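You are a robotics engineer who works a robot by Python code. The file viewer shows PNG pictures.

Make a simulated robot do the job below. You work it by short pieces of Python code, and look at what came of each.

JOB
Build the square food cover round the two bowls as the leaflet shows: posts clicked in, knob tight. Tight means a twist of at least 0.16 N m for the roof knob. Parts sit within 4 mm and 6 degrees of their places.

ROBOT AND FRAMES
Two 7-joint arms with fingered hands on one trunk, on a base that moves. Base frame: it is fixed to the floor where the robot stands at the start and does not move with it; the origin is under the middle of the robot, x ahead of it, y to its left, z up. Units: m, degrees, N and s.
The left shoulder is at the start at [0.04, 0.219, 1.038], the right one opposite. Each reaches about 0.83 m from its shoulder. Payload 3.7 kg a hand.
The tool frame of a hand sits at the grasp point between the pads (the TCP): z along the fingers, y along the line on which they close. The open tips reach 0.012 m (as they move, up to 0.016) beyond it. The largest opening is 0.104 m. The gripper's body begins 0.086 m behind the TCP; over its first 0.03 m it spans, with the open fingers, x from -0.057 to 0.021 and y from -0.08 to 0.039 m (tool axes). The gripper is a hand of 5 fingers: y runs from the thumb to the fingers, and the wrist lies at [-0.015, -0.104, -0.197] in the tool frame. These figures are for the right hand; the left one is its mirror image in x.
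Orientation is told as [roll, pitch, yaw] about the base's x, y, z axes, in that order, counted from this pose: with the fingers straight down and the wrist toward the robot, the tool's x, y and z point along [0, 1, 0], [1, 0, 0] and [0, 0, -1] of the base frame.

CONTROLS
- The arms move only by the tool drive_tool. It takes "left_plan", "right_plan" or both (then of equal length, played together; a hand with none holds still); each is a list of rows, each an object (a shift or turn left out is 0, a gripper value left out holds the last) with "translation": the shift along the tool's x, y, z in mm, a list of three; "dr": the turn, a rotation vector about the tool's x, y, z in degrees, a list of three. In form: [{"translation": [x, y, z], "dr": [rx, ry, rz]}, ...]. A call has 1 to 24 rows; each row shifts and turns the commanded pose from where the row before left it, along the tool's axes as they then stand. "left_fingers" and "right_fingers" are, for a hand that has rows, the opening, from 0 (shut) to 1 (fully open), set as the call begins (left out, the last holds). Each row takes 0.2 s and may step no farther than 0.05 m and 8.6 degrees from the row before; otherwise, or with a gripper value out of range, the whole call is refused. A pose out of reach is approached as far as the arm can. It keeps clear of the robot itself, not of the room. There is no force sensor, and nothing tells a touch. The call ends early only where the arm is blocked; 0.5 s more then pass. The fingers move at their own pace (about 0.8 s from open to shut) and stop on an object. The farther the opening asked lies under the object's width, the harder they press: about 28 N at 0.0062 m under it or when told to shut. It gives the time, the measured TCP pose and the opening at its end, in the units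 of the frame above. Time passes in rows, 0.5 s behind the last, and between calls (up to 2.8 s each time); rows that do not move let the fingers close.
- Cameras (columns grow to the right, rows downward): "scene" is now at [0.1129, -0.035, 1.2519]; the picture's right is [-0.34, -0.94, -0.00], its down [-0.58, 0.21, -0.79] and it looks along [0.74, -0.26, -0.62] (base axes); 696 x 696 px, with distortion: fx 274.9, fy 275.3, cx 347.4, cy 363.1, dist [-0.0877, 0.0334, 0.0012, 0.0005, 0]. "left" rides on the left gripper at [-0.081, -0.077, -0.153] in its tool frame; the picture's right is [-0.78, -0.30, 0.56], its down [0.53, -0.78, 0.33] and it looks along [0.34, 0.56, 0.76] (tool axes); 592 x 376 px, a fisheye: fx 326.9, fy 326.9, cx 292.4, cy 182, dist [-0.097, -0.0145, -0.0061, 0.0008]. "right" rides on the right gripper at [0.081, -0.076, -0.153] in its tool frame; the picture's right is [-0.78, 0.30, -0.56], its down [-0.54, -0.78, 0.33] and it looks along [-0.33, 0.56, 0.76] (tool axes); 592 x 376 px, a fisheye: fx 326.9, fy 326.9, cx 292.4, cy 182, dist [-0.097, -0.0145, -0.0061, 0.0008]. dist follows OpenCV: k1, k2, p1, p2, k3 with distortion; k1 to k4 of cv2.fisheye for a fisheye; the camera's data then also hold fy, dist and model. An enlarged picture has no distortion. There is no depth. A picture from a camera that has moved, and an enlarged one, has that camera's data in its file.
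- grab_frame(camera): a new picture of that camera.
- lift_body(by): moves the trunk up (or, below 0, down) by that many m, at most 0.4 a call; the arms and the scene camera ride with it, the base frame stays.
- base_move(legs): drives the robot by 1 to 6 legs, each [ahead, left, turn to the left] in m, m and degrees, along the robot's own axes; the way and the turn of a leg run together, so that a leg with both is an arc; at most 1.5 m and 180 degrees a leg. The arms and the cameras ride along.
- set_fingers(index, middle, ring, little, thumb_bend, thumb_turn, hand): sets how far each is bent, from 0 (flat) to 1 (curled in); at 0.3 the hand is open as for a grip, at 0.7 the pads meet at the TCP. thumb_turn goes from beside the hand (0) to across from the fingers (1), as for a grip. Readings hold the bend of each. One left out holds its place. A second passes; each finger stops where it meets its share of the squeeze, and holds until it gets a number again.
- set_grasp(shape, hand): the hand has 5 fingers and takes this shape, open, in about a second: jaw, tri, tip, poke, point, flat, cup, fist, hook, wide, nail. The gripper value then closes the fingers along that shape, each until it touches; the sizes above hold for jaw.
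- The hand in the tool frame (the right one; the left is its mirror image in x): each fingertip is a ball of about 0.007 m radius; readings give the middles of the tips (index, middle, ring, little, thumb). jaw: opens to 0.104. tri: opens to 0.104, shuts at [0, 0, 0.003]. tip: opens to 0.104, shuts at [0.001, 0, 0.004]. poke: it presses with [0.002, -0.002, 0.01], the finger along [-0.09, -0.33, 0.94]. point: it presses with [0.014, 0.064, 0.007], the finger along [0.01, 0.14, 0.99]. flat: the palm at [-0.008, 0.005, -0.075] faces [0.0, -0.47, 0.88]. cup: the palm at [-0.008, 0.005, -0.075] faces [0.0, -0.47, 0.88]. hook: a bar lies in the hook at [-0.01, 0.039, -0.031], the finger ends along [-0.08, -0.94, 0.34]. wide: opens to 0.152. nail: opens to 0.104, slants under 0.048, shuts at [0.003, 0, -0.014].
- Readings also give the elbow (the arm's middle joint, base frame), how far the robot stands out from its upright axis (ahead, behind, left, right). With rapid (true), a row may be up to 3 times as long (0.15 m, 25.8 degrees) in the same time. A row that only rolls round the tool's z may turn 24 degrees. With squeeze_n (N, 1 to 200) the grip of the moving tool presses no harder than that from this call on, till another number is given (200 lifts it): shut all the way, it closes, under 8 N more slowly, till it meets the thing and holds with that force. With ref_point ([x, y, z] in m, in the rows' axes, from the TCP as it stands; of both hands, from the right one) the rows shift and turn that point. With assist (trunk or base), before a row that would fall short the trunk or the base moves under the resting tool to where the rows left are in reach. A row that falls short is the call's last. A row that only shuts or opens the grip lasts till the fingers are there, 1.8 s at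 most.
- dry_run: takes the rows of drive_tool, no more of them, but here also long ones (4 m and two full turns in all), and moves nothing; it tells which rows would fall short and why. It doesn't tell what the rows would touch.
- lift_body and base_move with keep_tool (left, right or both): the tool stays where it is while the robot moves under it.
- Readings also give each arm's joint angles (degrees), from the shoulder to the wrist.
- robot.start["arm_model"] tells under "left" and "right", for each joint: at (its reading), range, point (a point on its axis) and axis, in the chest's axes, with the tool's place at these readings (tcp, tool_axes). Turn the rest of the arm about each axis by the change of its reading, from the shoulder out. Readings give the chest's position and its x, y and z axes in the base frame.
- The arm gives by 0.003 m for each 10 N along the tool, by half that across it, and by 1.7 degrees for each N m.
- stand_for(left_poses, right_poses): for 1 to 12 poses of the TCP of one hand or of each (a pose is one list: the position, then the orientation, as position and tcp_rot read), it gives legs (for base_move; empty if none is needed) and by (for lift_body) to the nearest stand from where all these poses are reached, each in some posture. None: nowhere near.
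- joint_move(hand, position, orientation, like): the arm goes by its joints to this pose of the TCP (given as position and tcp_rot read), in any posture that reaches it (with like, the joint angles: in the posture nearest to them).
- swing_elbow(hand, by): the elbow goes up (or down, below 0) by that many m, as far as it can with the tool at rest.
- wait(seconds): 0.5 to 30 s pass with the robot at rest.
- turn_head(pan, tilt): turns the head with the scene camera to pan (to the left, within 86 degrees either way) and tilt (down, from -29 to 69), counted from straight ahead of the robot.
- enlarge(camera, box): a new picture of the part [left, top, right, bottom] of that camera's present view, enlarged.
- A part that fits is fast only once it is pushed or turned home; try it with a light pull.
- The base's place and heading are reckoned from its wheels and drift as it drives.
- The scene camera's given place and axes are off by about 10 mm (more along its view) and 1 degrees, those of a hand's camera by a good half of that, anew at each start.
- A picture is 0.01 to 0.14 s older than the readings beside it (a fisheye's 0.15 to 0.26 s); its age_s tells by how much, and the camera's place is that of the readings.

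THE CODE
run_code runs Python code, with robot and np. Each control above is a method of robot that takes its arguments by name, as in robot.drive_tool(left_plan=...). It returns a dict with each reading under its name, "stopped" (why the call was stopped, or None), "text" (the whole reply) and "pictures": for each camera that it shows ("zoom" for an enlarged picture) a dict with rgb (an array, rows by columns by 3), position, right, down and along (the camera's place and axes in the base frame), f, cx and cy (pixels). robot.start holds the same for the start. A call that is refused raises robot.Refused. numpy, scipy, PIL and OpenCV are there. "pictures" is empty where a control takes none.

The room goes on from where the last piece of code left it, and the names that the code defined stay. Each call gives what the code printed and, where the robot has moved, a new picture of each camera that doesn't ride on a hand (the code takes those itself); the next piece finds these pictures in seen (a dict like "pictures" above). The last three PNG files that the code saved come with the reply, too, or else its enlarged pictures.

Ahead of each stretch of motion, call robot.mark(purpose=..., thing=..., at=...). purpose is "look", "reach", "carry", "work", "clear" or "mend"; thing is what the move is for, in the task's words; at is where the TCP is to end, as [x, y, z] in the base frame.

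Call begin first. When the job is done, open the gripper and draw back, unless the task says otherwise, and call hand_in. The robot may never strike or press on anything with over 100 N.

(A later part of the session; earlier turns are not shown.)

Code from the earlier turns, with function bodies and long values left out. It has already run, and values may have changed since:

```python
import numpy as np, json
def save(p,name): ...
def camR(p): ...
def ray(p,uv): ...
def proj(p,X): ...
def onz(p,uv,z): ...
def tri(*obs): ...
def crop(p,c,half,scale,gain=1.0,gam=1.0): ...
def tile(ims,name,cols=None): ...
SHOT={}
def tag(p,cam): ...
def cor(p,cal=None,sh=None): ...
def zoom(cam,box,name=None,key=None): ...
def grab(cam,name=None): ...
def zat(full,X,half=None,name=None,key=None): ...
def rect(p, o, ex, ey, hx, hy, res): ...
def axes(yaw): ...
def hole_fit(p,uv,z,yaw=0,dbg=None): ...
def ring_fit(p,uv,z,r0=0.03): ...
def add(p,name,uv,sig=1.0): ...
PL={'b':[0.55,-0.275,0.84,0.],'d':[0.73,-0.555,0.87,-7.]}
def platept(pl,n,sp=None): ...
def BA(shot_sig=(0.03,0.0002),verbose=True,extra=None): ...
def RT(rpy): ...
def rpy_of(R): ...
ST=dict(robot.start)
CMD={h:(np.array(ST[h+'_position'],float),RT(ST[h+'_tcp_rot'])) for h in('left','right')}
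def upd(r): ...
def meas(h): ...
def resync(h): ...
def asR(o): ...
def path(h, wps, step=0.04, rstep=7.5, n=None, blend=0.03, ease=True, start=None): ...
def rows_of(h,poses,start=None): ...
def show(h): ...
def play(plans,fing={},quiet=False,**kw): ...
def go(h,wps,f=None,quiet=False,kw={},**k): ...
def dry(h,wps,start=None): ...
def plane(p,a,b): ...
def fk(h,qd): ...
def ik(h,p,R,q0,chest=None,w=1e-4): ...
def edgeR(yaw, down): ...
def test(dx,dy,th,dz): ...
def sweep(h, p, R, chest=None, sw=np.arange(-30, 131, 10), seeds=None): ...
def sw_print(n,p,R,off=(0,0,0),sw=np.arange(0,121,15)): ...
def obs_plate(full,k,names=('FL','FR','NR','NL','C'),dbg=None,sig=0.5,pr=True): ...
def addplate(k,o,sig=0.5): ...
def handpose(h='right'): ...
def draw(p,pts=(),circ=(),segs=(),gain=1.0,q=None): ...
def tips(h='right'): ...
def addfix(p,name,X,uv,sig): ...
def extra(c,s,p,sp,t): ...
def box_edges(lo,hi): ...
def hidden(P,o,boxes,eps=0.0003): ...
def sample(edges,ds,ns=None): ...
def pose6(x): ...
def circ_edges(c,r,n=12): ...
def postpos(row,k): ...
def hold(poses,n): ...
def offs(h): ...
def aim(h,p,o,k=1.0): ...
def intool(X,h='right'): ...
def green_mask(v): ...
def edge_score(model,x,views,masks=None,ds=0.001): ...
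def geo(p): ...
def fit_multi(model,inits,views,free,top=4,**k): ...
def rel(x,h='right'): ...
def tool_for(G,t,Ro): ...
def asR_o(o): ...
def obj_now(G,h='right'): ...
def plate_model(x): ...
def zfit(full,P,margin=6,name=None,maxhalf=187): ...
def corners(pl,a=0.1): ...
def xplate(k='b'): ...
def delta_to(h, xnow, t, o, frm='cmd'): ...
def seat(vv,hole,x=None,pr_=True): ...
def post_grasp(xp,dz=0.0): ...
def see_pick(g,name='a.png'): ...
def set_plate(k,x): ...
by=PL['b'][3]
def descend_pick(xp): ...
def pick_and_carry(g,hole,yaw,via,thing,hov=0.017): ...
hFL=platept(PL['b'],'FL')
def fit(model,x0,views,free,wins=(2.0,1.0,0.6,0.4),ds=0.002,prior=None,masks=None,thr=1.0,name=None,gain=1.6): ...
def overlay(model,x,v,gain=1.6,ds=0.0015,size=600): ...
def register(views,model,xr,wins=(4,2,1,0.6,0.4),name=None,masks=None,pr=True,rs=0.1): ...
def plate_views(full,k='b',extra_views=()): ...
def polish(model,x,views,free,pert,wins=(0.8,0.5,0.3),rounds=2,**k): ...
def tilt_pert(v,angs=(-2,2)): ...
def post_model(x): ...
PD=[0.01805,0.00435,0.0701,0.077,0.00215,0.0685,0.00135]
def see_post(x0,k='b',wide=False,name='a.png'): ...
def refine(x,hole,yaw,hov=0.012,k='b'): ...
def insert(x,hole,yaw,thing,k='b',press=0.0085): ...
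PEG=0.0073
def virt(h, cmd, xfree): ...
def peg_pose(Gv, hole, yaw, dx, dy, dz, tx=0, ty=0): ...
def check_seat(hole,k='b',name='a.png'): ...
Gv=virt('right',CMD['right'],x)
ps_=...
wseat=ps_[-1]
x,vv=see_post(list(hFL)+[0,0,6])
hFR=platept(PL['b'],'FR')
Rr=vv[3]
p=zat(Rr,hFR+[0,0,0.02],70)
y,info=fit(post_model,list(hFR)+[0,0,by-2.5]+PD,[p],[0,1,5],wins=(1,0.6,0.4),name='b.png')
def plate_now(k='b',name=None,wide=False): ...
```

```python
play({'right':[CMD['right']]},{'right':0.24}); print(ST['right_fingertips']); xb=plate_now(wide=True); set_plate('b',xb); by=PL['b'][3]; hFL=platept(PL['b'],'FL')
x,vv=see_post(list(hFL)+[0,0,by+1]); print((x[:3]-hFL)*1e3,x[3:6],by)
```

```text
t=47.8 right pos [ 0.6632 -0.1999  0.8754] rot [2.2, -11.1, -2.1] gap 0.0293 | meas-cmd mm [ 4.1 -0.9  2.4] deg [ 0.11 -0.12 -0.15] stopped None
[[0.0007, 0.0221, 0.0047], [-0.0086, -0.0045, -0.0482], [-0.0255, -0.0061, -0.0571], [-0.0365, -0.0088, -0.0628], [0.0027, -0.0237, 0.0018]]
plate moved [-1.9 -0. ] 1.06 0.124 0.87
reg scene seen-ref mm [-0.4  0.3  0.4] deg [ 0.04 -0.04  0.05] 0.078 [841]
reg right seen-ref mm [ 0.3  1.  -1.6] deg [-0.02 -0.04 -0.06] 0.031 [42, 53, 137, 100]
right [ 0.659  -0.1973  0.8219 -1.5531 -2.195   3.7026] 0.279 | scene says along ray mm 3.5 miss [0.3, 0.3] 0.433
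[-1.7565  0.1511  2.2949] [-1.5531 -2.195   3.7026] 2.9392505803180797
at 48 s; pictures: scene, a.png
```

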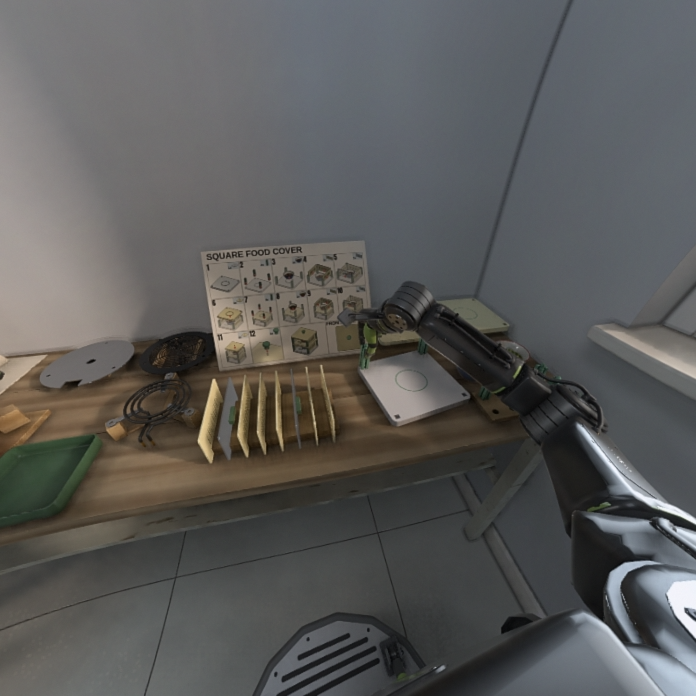

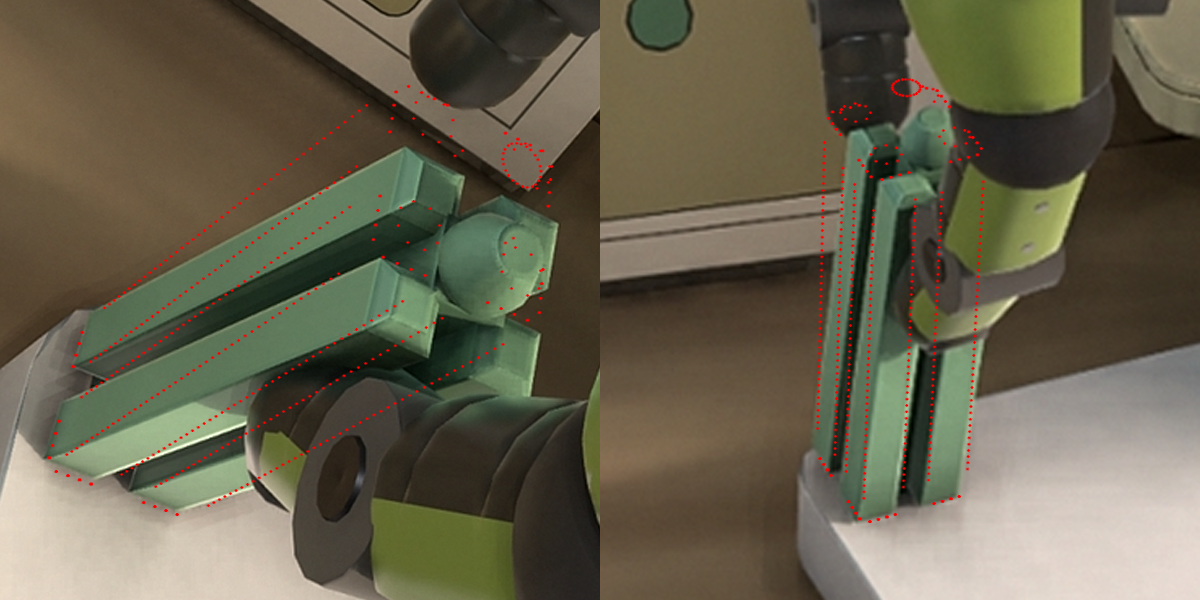

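```python
pr,ps,S,Rr=vv
inits=[np.array(list(hFL+[dx,dy,dz])+[b,a,by+1]+PD) for a in (-9,-7,-5,-3) for b in (-2,0,2,4) for dx in (-.001,0,.001) for dy in (-.001,0,.001) for dz in (0,.001)]
for v,n in ((pr,'a.png'),(ps,'b.png')):
    y,info=fit_multi(post_model,inits,[v],range(6),wins=(1.5,1,0.6,0.4),top=4,name=n,prior=lambda z:(z[:3]-hFL)/0.002*0.3); print((y[:3]-hFL)*1e3,y[3:6],info)
xb6,info=fit(plate_model,xplate(),plate_views(S),range(6),wins=(2,1,0.6,0.4)); print(xb6[:6]-xplate()[:6],info['med'])
print(ST['right_joint angles'],ST['right_bend']); save(Rr,'c.png')
```

```text
[-0.7869  0.458   2.0969] [ 0.0237 -8.4826  2.9423] {'med': 0.054, 'n': [337], 'sd': array([0.0001, 0.0001, 0.0002, 0.0713, 0.0618, 0.1448]), 'score': 0.662}
[-1.0919 -0.0861  1.8207] [-0.3204 -8.4434  3.6483] {'med': 0.153, 'n': [323], 'sd': array([0.0009, 0.0004, 0.0009, 0.0966, 0.1766, 0.234 ]), 'score': 0.559}
[-0.0001  0.      0.0001  0.0132 -0.0092  0.022 ] 0.084
[61.5, 43.7, -46.7, 98.3, 40.4, -76.8, 42.3] [0.57, 0.94, 0.96, 0.97, 0.57, 1.0]
at 48 s; pictures: a.png, b.png, c.png
```

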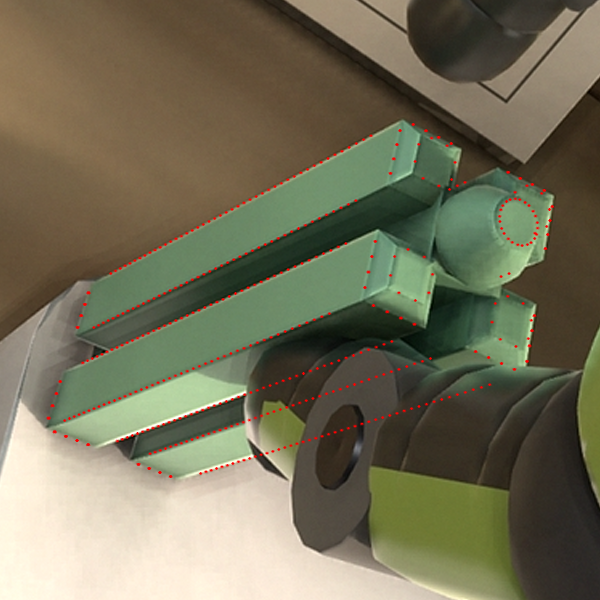

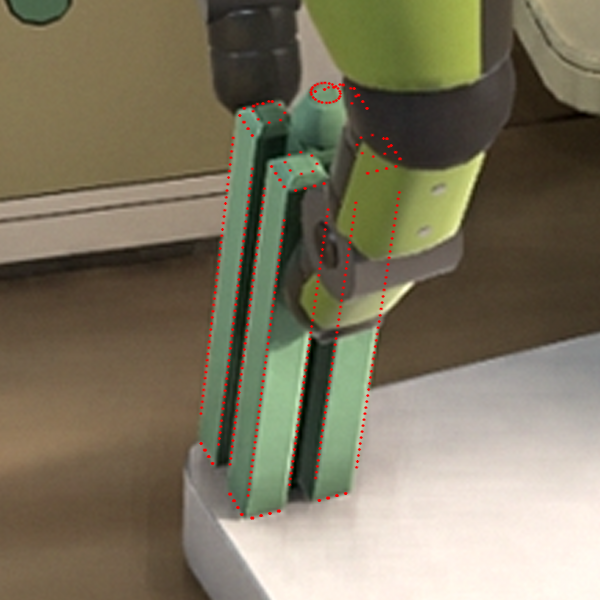

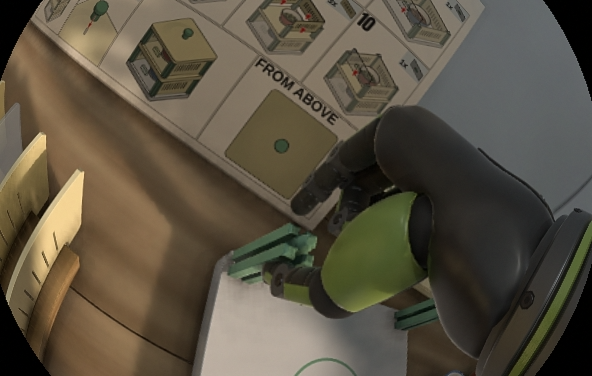

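```python
robot.mark(purpose='mend',thing='second post',at=[0.657,-0.197,0.873])
p=zat(Rr,tips()[4],60); p2=zat(S,tips()[4]); tp=tips()
tile([draw(p,[],[(tp[4],0.007),(tp[0],0.007)],gain=1.6),crop({'rgb':draw(p2,[],[(tp[4],0.007),(tp[0],0.007)],gain=1.6)},proj(cor(p2),tp[4]),100,3)],'b.png')
c0,S0_=CMD['right']
play({'right':[(c0+[-0.002,0.001,0.0005],S0_)]*4},{'right':0.0},squeeze_n=12); print(ST['right_fingertips'])
xb=plate_now(wide=True); set_plate('b',xb); by=PL['b'][3]; hFL=platept(PL['b'],'FL')
x,vv=see_post(list(hFL)+[0,-1,by],wide=True); print((x[:3]-hFL)*1e3,x[3:6],by)
```

```text
t=49.3 right pos [ 0.6572 -0.1975  0.8747] rot [2.0, -10.7, -2.1] gap 0.0114 | meas-cmd mm [0.1 0.5 1.2] deg [-0.07  0.28 -0.19] stopped None
[[0.0033, 0.0043, 0.0028], [-0.0088, -0.0036, -0.0494], [-0.026, -0.0074, -0.0579], [-0.0361, -0.0077, -0.0648], [0.0008, -0.0144, 0.0028]]
plate moved [0.1 0. ] 0.01 0.118 0.872
reg scene seen-ref mm [-0.4  0.3  0.5] deg [ 0.05 -0.03  0.04] 0.074 [844]
reg right seen-ref mm [ 0.8  2.1 -2.6] deg [ 0.01 -0.02  0.  ] 0.032 [43, 51, 146, 98]
right [ 0.6597 -0.1965  0.8208  0.6473 -6.2877  3.0519] 0.648 | scene says along ray mm 0.6 miss [0.2, 0.2] 0.559
[-1.547   1.2292  2.0368] [ 0.6473 -6.2877  3.0519] 2.9520171374391153
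at 49 s; pictures: scene, b.png, a.png
```

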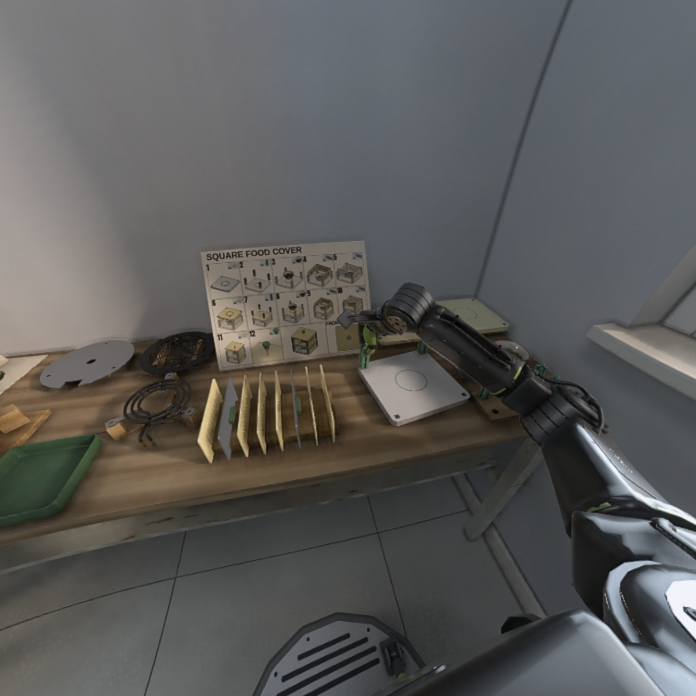

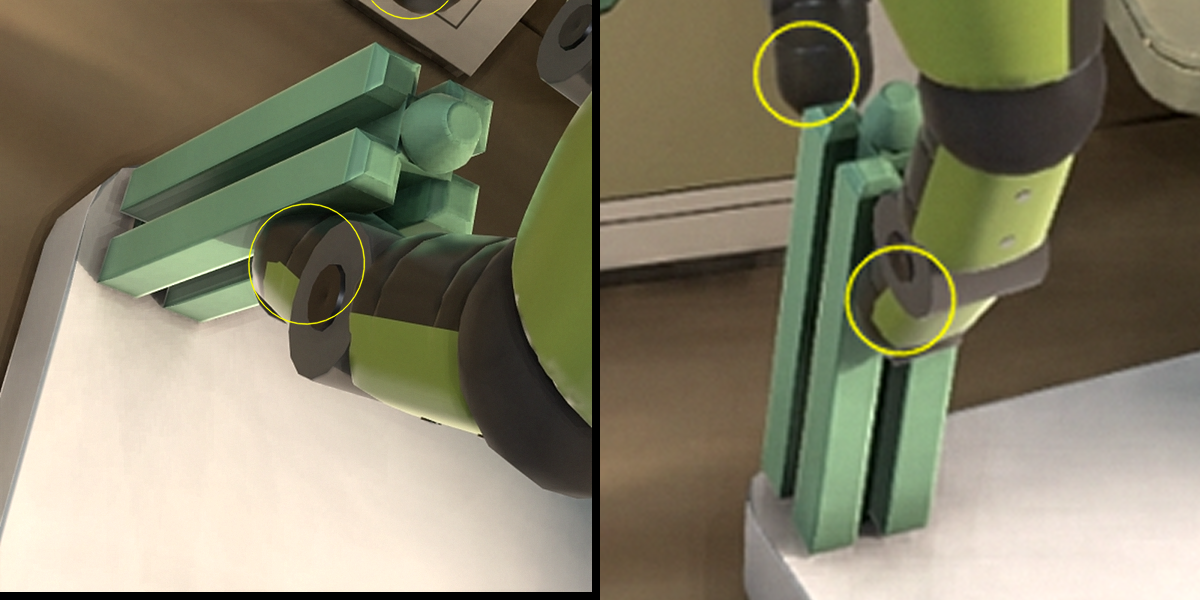

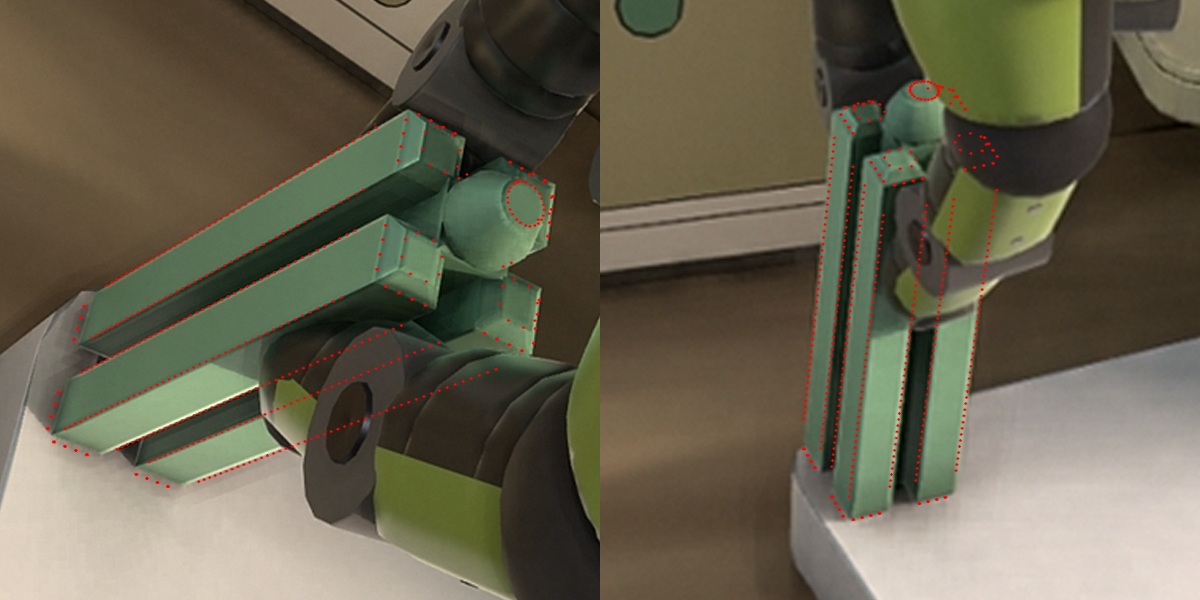

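```python
x[:3]=hFL+[-0.0008,0.0003,0.0018]
Gv=virt('right',CMD['right'],x)
c0,S0_=CMD['right']
# mostly a shift: the pinch lets the post turn
w=peg_pose(Gv,hFL,by,0,0,-PEG-0.001)
ps_=path('right',[w],step=0.003,rstep=2.2,ease=False)+[(w[0]+[0,0,-0.003*i],w[1]) for i in (1,2)]
play({'right':hold(ps_,1)}); wseat=w; print(ST['right_fingertips'])
xb=plate_now(wide=True); set_plate('b',xb); by=PL['b'][3]; hFL=platept(PL['b'],'FL')
x,vv=see_post(list(hFL)+[0,0,by],wide=True); print((x[:3]-hFL)*1e3,x[3:6],by)
```

```text
t=50.9 right pos [ 0.663  -0.1971  0.8726] rot [0.7, -4.9, -2.0] gap 0.005 | meas-cmd mm [-0.7  0.3  7.9] deg [-0.19 -0.12 -0.12] stopped None
[[0.0022, 0.0025, 0.0036], [-0.0085, -0.002, -0.0581], [-0.025, -0.0042, -0.0654], [-0.037, -0.0058, -0.0704], [0.001, -0.0141, 0.0025]]
plate moved [-0.1  0. ] 0.0 0.12 0.88
reg scene seen-ref mm [-0.4  0.3  0.4] deg [ 0.04 -0.04  0.04] 0.073 [838]
reg right seen-ref mm [-0.2  2.5 -0.8] deg [0.09 0.05 0.02] 0.117 [64, 74, 143, 138]
right [ 0.6611 -0.1976  0.819  -0.0906 -0.0147  5.0495] 0.673 | scene says along ray mm 0.2 miss [0.1, 0.1] 0.573
[-0.1463  0.125   0.3248] [-0.0906 -0.0147  5.0495] 2.9560391448849055
at 51 s; pictures: scene, a.png
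```

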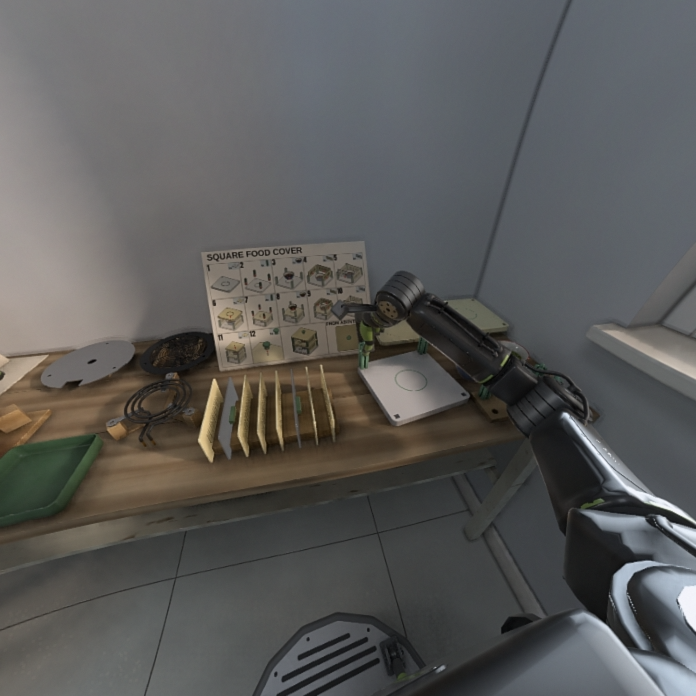

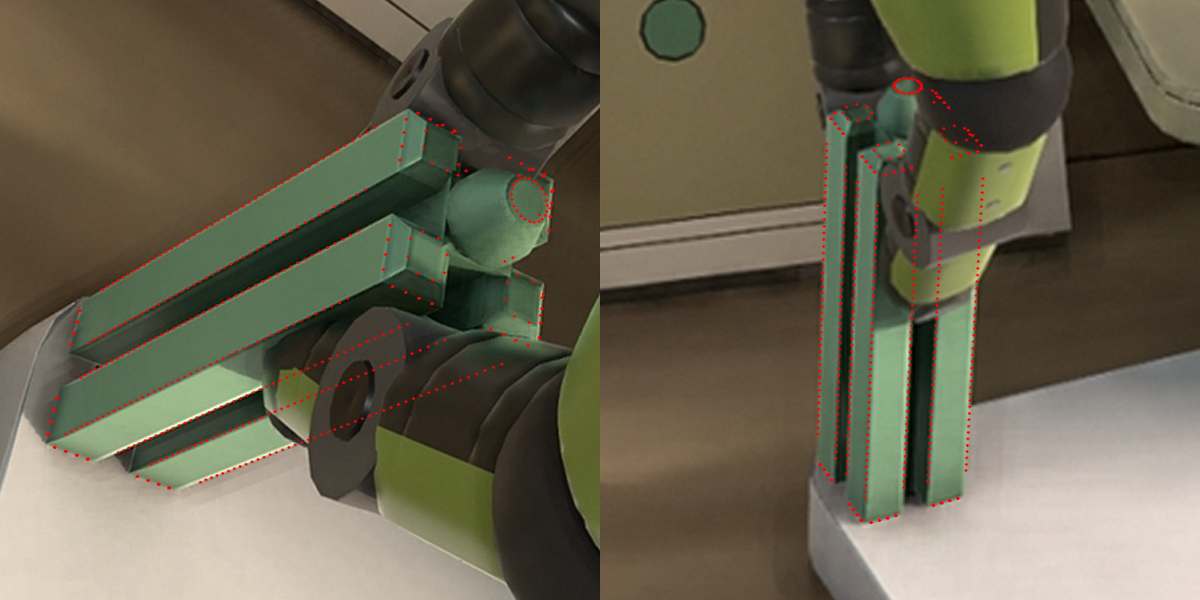

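```python
robot.mark(purpose='clear',thing='second post',at=[0.663,-0.197,0.93])
c0,S0_=CMD['right']
play({'right':[(c0+[0,0,0.003],S0_)]*4},{'right':0.36}); print(ST['right_fingertips'])
xb=plate_now(wide=True); set_plate('b',xb); by=PL['b'][3]; hFL=platept(PL['b'],'FL')
x,vv=see_post(list(hFL)+[0,0,by],wide=True); print((x[:3]-hFL)*1e3,x[3:6],by)
```

```text
t=52.2 right pos [ 0.6671 -0.1968  0.8712] rot [0.7, -4.6, -2.1] gap 0.0539 | meas-cmd mm [3.4 0.6 3.5] deg [-0.18  0.18 -0.22] stopped None
[[-0.0011, 0.031, 0.0026], [-0.0087, -0.0045, -0.0486], [-0.0242, -0.0062, -0.058], [-0.037, -0.0065, -0.0638], [0.0, -0.0301, 0.0009]]
plate moved [-1.6  0. ] 0.87 0.134 0.869
reg scene seen-ref mm [-0.3  0.5  0.5] deg [ 0.04 -0.04  0.05] 0.075 [834]
reg right seen-ref mm [-0.7  0.8 -1.9] deg [0.03 0.   0.04] 0.049 [54, 57, 136, 96]
right [ 0.6578 -0.1954  0.8198  0.0207  0.3658  4.0145] 0.706 | scene says along ray mm 1.8 miss [0.1, 0.1] 0.543
[-0.2469  0.8935  0.5626] [0.0207 0.3658 4.0145] 3.8273668797374074
at 53 s; pictures: scene, a.png
```

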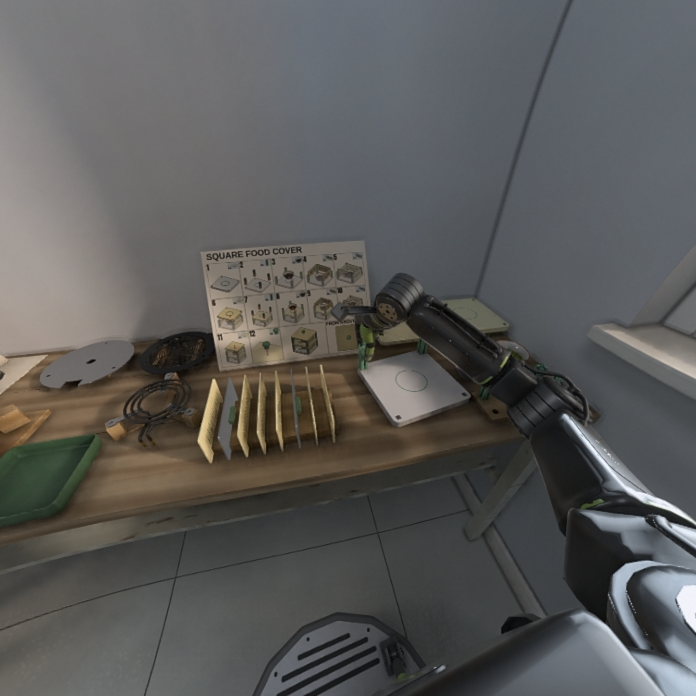

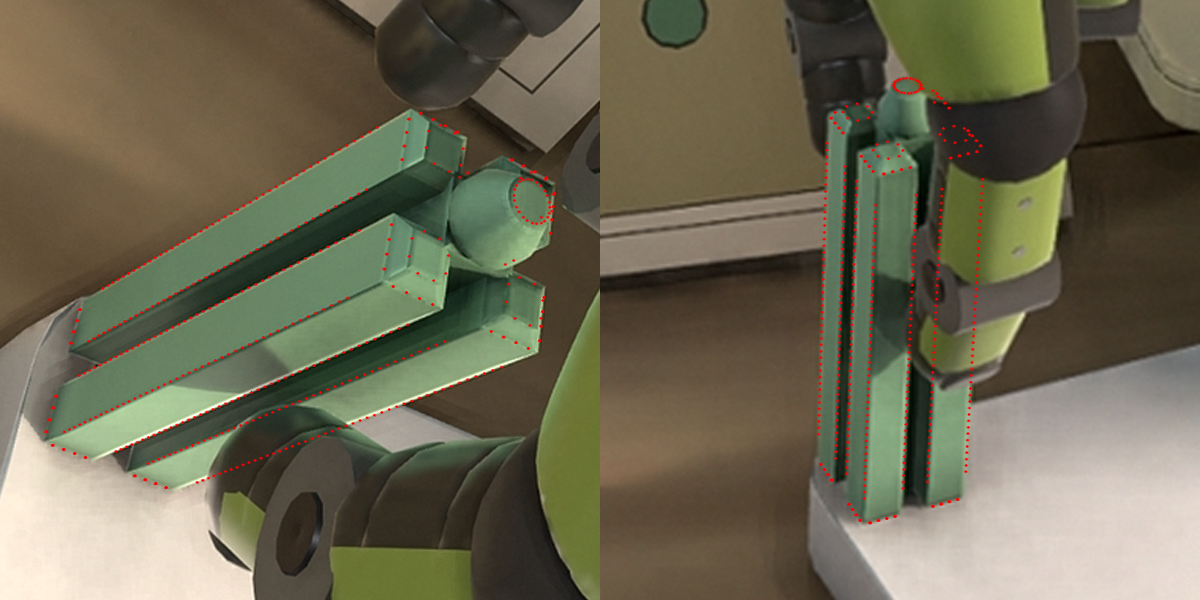

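```python
def cmd_true(h='right'):
    import re
    t=robot.dry_run(**{h+'_plan':[{'translation':[0,0,0]}]})['text']; F=np.array(json.loads(re.search(r'\[\[.*\]\]',t).group(0))); T_=np.array(ST[h+'_fingertips'])
    return (F-T_@CMD[h][1].T).mean(0)
print('cmd by dry run - mine',(cmd_true()-CMD['right'][0])*1e3)
robot.mark(purpose='work',thing='second post',at=[0.673,-0.197,0.872])
c0,S0_=CMD['right']
play({'right':hold([(c0+[0.0035,0,0.001],S0_),(c0+[0.007,0,0.002],S0_)],2)}); print(ST['right_fingertips'])
xb=plate_now(wide=True); set_plate('b',xb); by=PL['b'][3]; hFL=platept(PL['b'],'FL')
x,vv=see_post(list(hFL)+[0,1,by],wide=True); print((x[:3]-hFL)*1e3,x[3:6],by)
```

```text
cmd by dry run - mine [-0.1772  0.5108 -1.6994]
t=54.1 right pos [ 0.6708 -0.1955  0.8703] rot [0.8, -4.6, -2.0] gap 0.0397 | meas-cmd mm [0.1 1.9 0.6] deg [-0.08  0.17 -0.11] stopped None
[[0.0004, 0.0265, 0.0039], [-0.0079, -0.0041, -0.0469], [-0.0255, -0.0068, -0.0562], [-0.0373, -0.0079, -0.0615], [-0.0001, -0.0271, 0.0033]]
plate moved [ 0.1 -0.1] 0.02 0.087 0.888
reg scene seen-ref mm [-0.4  0.5  0.5] deg [ 0.04 -0.05  0.04] 0.076 [838]
reg right seen-ref mm [-0.6  3.2 -0.2] deg [0.04 0.02 0.01] 0.07 [65, 76, 128, 118]
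right [ 0.6584 -0.1963  0.8195 -0.1822  6.2241  4.0069] 0.666 | scene says along ray mm -0.0 miss [0.1, 0.1] 0.502
[0.081  0.2199 0.9159] [-0.1822  6.2241  4.0069] 3.846997940797861
at 54 s; pictures: scene, a.png
```

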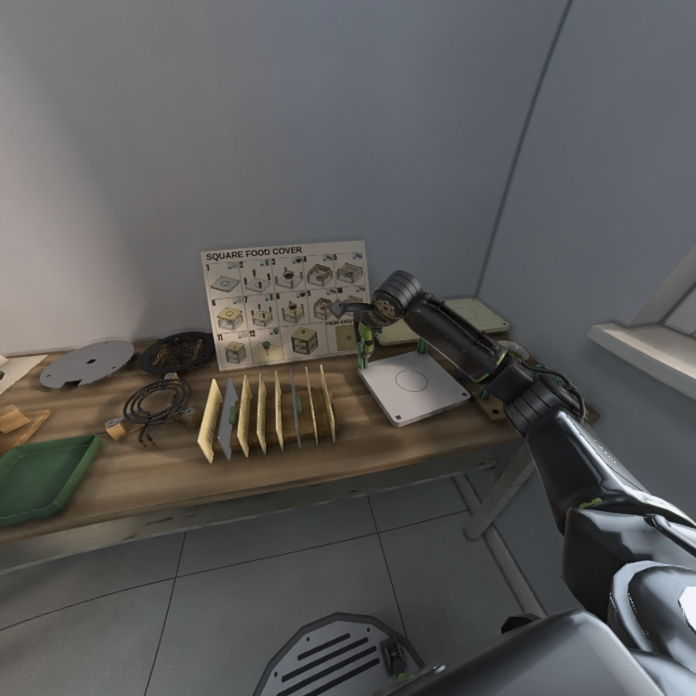

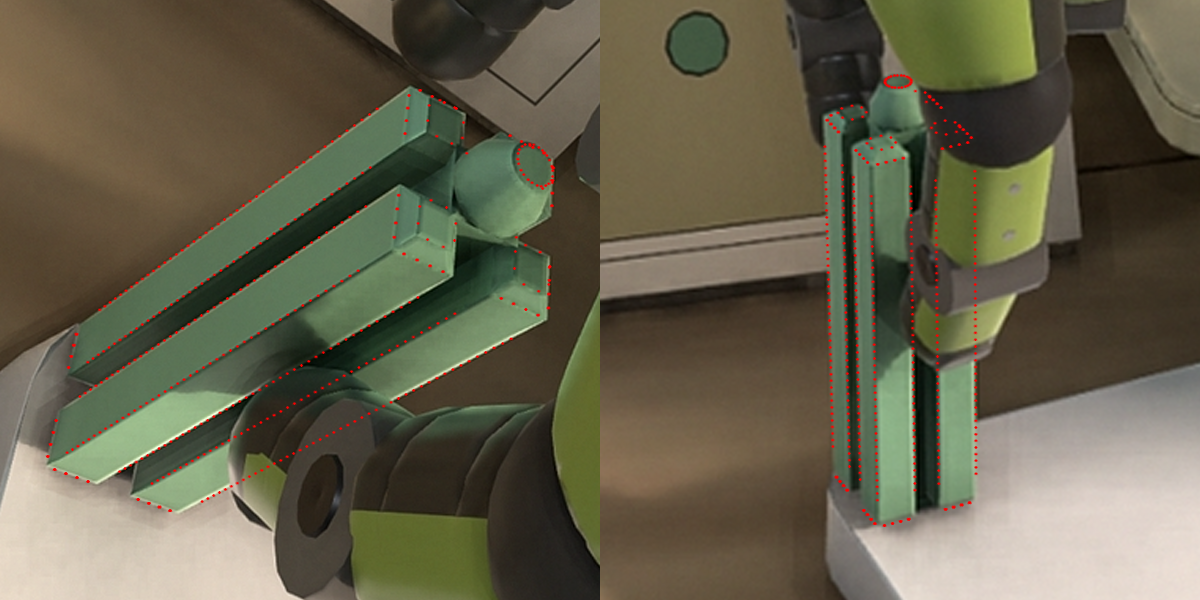

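```python
c0,S0_=CMD['right']; print('post in tool',intool(hFL+[0,0,0.05]+np.array([-0.0006,0.0032,0])))
c1=c0+[-0.0155,-0.001,0.003]
play({'right':hold([(c0+[-0.008,0,0.001],S0_),(c1,S0_)],1)})
x,vv=see_post(list(hFL)+[0,0,by]); print((x[:3]-hFL)*1e3,x[3:6],by)
```

```text
post in tool [ 0.0017 -0.0132  0.0007]
t=55.1 right pos [ 0.6545 -0.1982  0.874 ] rot [0.7, -4.6, -2.1] gap 0.0397 | meas-cmd mm [-0.7  0.2  1.3] deg [-0.18  0.18 -0.22] stopped None
reg scene seen-ref mm [-0.3  0.5  0.5] deg [ 0.03 -0.05  0.04] 0.077 [842]
reg right seen-ref mm [-1.2  1.5 -1.4] deg [ 0.01  0.03 -0.05] 0.052 [58, 71, 138, 176, 116]
right [ 0.658  -0.1954  0.8197  0.0388 -0.0641  4.217 ] 0.741 | scene says along ray mm 1.4 miss [0.2, 0.2] 0.646
[-0.1497  1.0114  0.6867] [ 0.0388 -0.0641  4.217 ] 3.846997940797861
at 55 s; pictures: scene, a.png
```

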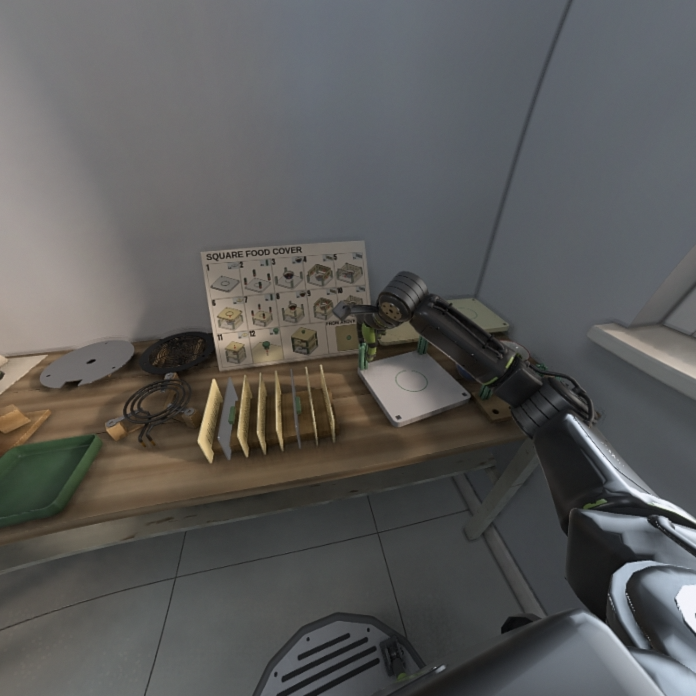

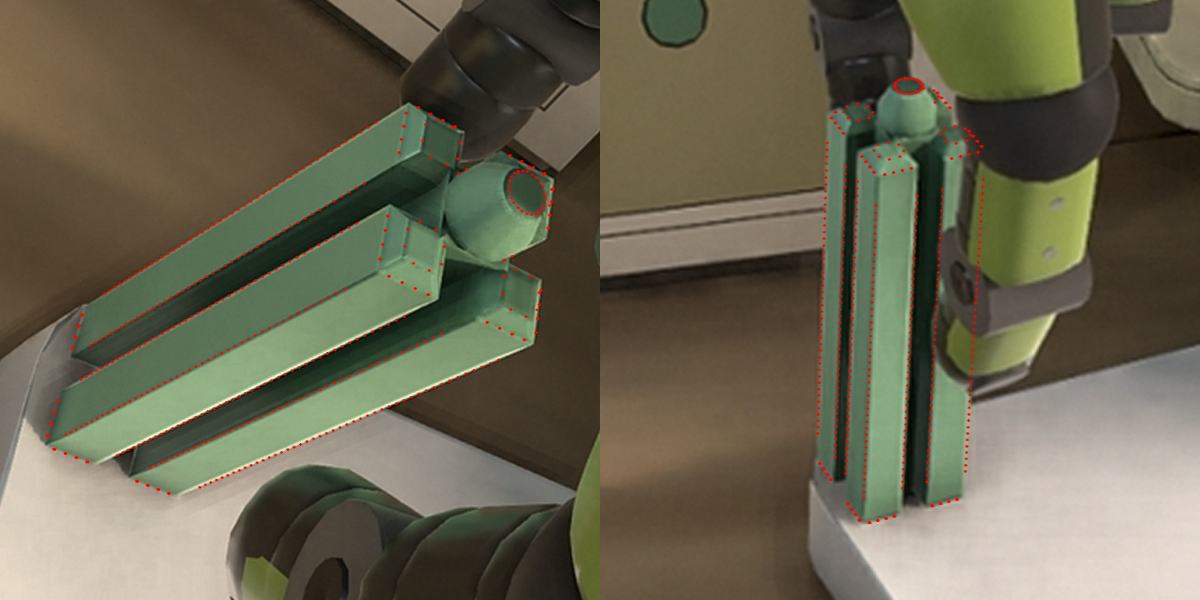

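```python
def unreg(v,X):
    a=cor(v); b=cor(v,sh=np.zeros(6)); return camR(b)@camR(a).T@(np.array(X)-a['position'])+b['position']
m=intool(unreg(vv[0],x[:3]+[0,0,0.052])); print('post in tool',m)
c0,S0_=CMD['right']; c1=c0+S0_@np.array([m[0]-0.0005,m[1]-0.0005,0])
play({'right':[(c1,S0_)]})
play({'right':[(c1,S0_)]*7},{'right':0.0},squeeze_n=4); print(ST['right_fingertips'])
xb=plate_now(); x,vv=see_post(list(hFL)+[0,0,by],wide=True); print((x[:3]-hFL)*1e3,x[3:6],by)
```

```text
post in tool [0.0041 0.0022 0.0044]
t=55.6 right pos [ 0.6572 -0.1942  0.873 ] rot [0.7, -4.6, -2.0] gap 0.0397 | meas-cmd mm [0.3 0.6 0.1] deg [-0.18  0.18 -0.12] stopped None
t=58.2 right pos [ 0.657  -0.1945  0.8732] rot [0.7, -4.6, -2.0] gap 0.01 | meas-cmd mm [0.1 0.3 0.3] deg [-0.18  0.18 -0.12] stopped None
[[0.0013, 0.0102, 0.0038], [-0.0077, -0.0029, -0.0515], [-0.0251, -0.0064, -0.0604], [-0.0367, -0.0068, -0.0663], [0.0004, -0.0161, 0.003]]
plate moved [-0.1  0.1] 0.01 0.077 0.886
reg scene seen-ref mm [-0.3  0.5  0.5] deg [ 0.03 -0.05  0.05] 0.077 [840]
reg right seen-ref mm [ 2.8 -5.2 -7.8] deg [ 0.01 -0.02  0.05] 0.036 [36, 40, 116, 106, 71]
right [ 0.6551 -0.1875  0.8257 -0.6263  0.6027  4.9214] 0.658 | scene says along ray mm 3.9 miss [0.6, 0.6] 0.318
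[-2.8417  8.5975  6.0878] [-0.6263  0.6027  4.9214] 3.846997940797861
at 58 s; pictures: scene, a.png
```

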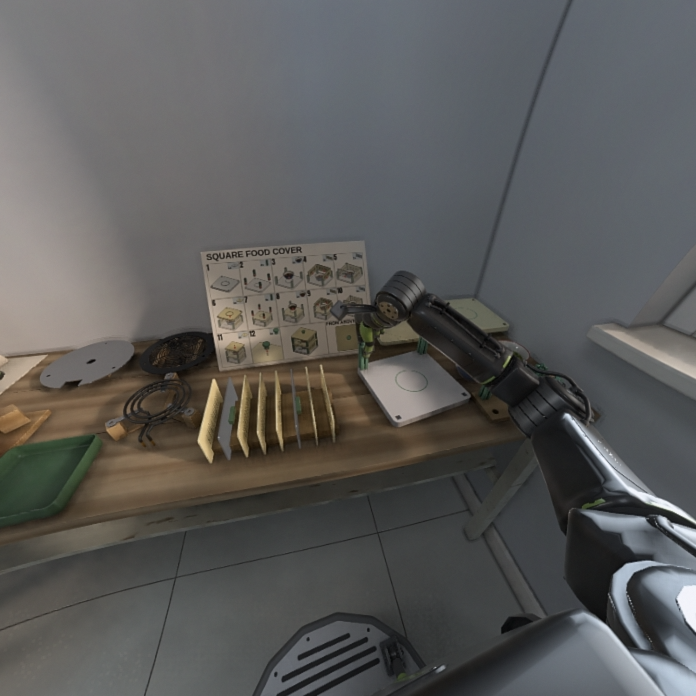

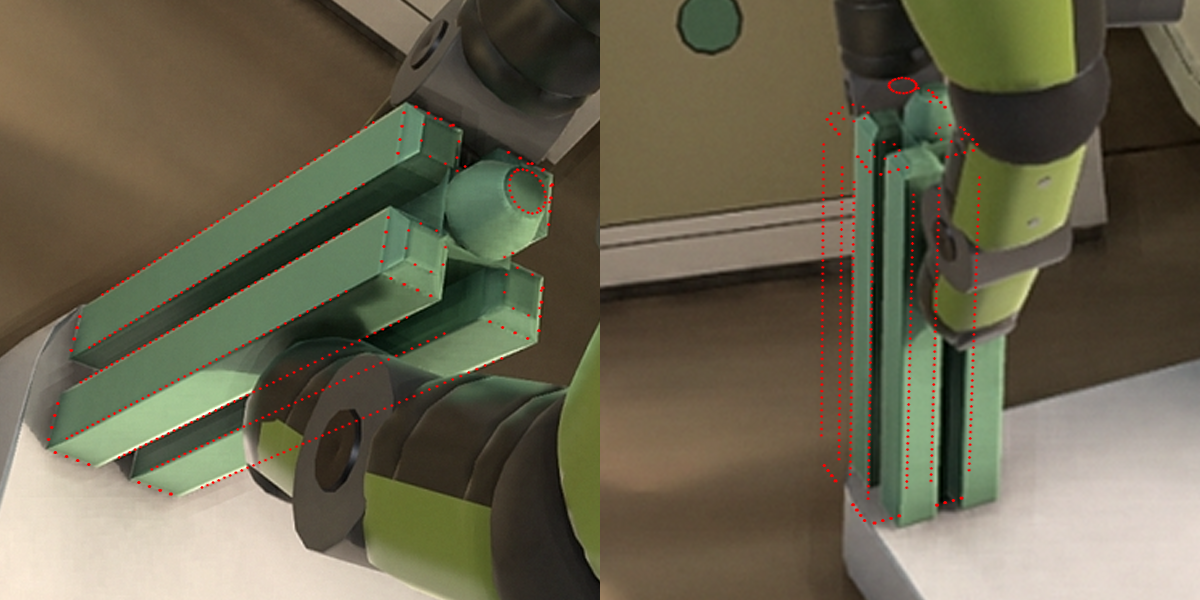

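```python
def pull_state(hole,k='b',name='a.png'):
    S=grab('scene'); ps=zat(S,hole+[0,0,0.025]); x0=xplate(k)
    xb,info=fit(plate_model,x0,plate_views(S,k),range(6),wins=(4,3,1.5,0.8,0.4)); hp=pose6(xb)[1]+pose6(xb)[0]@pose6(x0)[0].T@(hole-x0[:3])
    print('plate',((xb[:3]-x0[:3])*1e3).round(1),(xb[3:6]-x0[3:6]).round(2),info['med'],'socket moved',((hp-hole)*1e3).round(1))
    inits=[np.array(list(hp+[0,0,dz])+[0,a,by]+PD) for dz in np.arange(-0.001,0.0061,0.001) for a in (-2,0,2)]
    y,info=fit_multi(post_model,inits,[ps],range(6),wins=(0.8,0.6,0.4),top=4,prior=lambda z:(z[:2]-hp[:2])/0.0002); print('post-socket',((y[:3]-hp)*1e3).round(2),y[3:6].round(2),info['score'])
    tile([overlay(post_model,y,ps,1.3),crop(ps,proj(cor(ps),hp),50,6,1.3)],name)
c0,S0_=CMD['right']
play({'right':hold([(c0+[0,0,0.002],S0_),(c0+[0,0,0.004],S0_)],1)}); print(ST['right_fingertips']); pull_state(hFL)
```

```text
t=59.0 right pos [ 0.6568 -0.1947  0.8774] rot [0.7, -4.6, -2.0] gap 0.0099 | meas-cmd mm [-0.1  0.1  0.5] deg [-0.18  0.18 -0.12] stopped None
[[0.0013, 0.0102, 0.0038], [-0.0077, -0.0029, -0.0515], [-0.0251, -0.0064, -0.0604], [-0.0367, -0.0068, -0.0663], [0.0004, -0.0161, 0.003]]
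plate [-0.1  0.1  0.1] [ 0.01 -0.    0.01] 0.081 socket moved [-0.1  0.1  0.1]
post-socket [0.05 0.12 2.42] [-0.42  3.54  5.24] 0.492
at 59 s; pictures: scene, a.png
```

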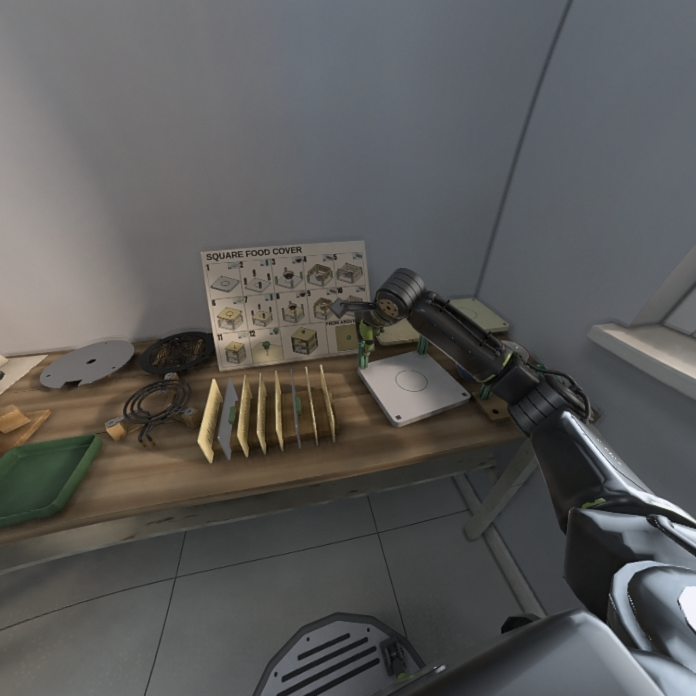

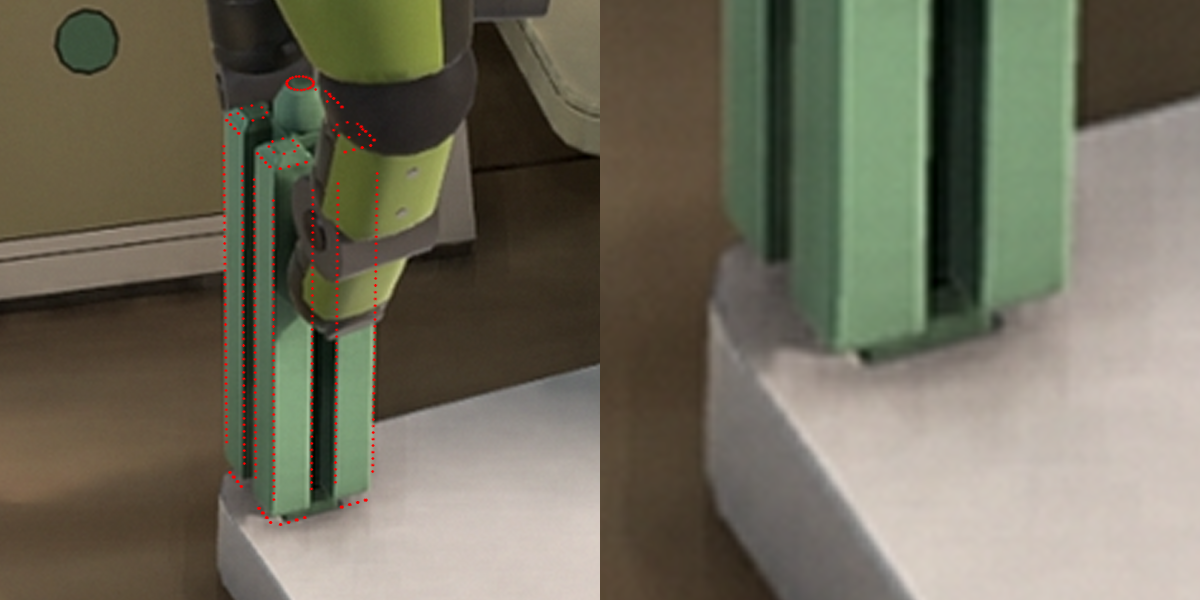

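```python
robot.mark(purpose='mend',thing='second post',at=[0.658,-0.196,0.895])
c0,S0_=CMD['right']
play({'right':[(c0+[0,0,-0.003],S0_),(c0+[0,0,-0.006],S0_)]})
c0,S0_=CMD['right']
play({'right':[(c0,S0_)]*3},{'right':0.3}); print(ST['right_fingertips'])
pull_state(hFL,name='b.png')
```

```text
t=59.9 right pos [ 0.6572 -0.1955  0.8734] rot [0.6, -4.7, -2.1] gap 0.0099 | meas-cmd mm [ 0.3 -0.7  2.5] deg [-0.28  0.08 -0.23] stopped None
t=61.6 right pos [ 0.658  -0.1941  0.8711] rot [0.7, -4.7, -2.0] gap 0.0306 | meas-cmd mm [1.1 0.7 0.2] deg [-0.18  0.08 -0.12] stopped None
[[0.0007, 0.0232, 0.0041], [-0.0086, -0.0044, -0.0467], [-0.025, -0.0069, -0.0569], [-0.0372, -0.008, -0.062], [0.0006, -0.0238, 0.0036]]
plate [0.1 0.  0. ] [ 0.01 -0.01  0.01] 0.082 socket moved [0.  0.1 0. ]
post-socket [-0.   -0.01  0.1 ] [-0.3  -0.22  4.91] 0.555
at 62 s; pictures: scene, b.png
```

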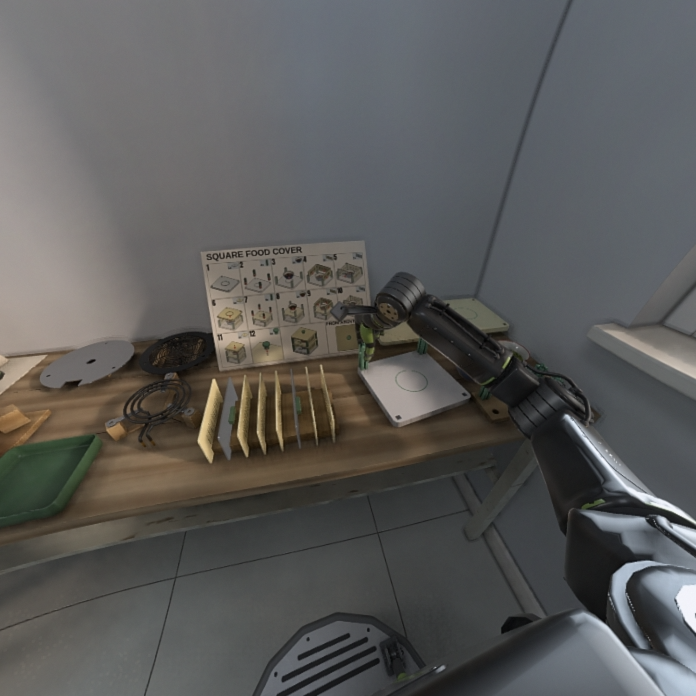

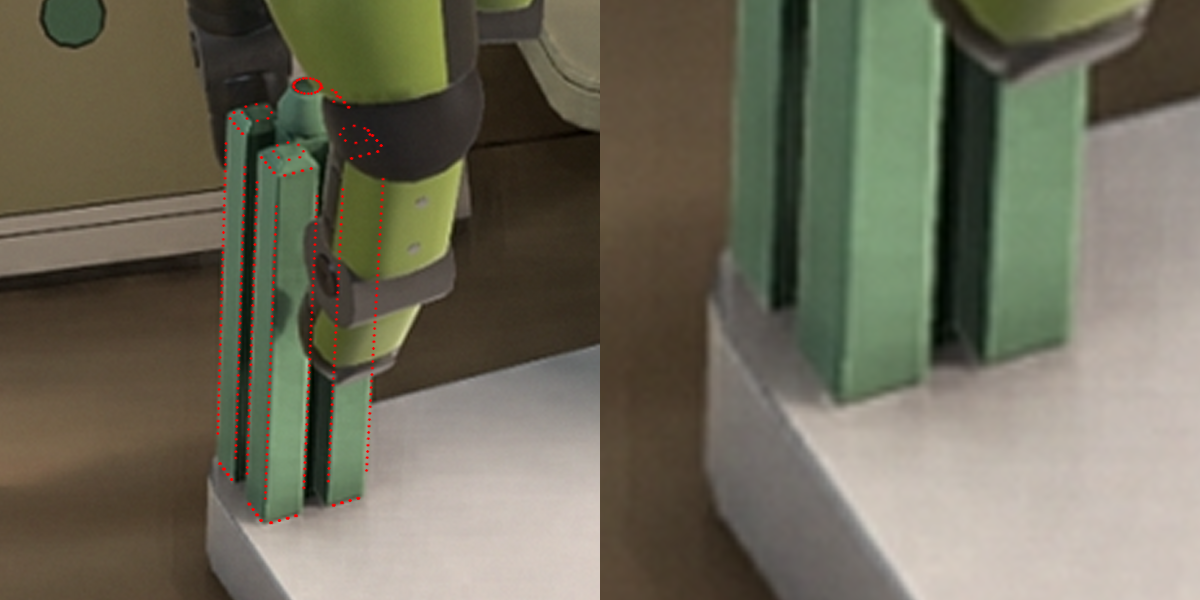

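```python
c0,S0_=CMD['right']; Rp=RT([0,-5,-2])
top=np.array([c0[0]-0.001,c0[1]-0.0005,hFL[2]+0.077+0.017])
play({'right':path('right',[(c0+[0,0,0.03],S0_),(top,Rp)],step=0.02,blend=0.004)})
play({'right':[CMD['right']]*3},{'right':0.0},squeeze_n=200); print(ST['right_fingertips'])
def post_in_tool(X,yaw,name='a.png'):
    # the standing post, seen by the hand camera with its given pose
    Rr=grab('right'); SHOT.pop(Rr['shot'],None); pr=zat(Rr,X+[0,0,0.055],70)
    inits=[np.array(list(X+[dx,dy,dz])+[0,0,yaw]+PD) for dx in np.arange(-.003,.0031,.0015) for dy in np.arange(-.003,.0046,.0015) for dz in (-.002,0,.002)]
    x,info=fit_multi(post_model,inits,[pr],[0,1,2,5],wins=(1.5,1,0.6,0.4),top=4)
    print('post seen off',((x[:3]-X)*1e3).round(1),round(x[5],1),info['score'],'tip in tool',(intool(x[:3]+[0,0,0.077])*1e3).round(1))
    if name:
        tp=tips(); S=grab('scene'); ps=zat(S,X+[0,0,0.07]); tile([draw(pr,[],[(tp[0],.007),(tp[4],.007)],gain=1.5),crop(ps,proj(cor(ps),X+[0,0,0.07]),120,2.47,1.5)],name)
    return x
xp=post_in_tool(hFL,by)
```

```text
t=62.8 right pos [ 0.657  -0.1952  0.912 ] rot [0.0, -4.9, -2.0] gap 0.0306 | meas-cmd mm [ 1.1  0.1 -0.6] deg [0.  0.1 0. ] stopped None
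t=64.7 right pos [ 0.657  -0.1953  0.9117] rot [0.1, -4.8, -1.9] gap 0.0001 | meas-cmd mm [ 1.1  0.  -0.9] deg [0.11 0.2  0.11] stopped None
[[0.0016, 0.0015, 0.0028], [-0.0084, -0.0025, -0.05], [-0.0253, -0.0077, -0.0598], [-0.0359, -0.0081, -0.0652], [-0.0015, -0.006, 0.0019]]
post seen off [-0.2  3.3  0.1] 5.0 0.672 tip in tool [ 2.  -0.3 16.1]
at 67 s; pictures: scene, a.png
```

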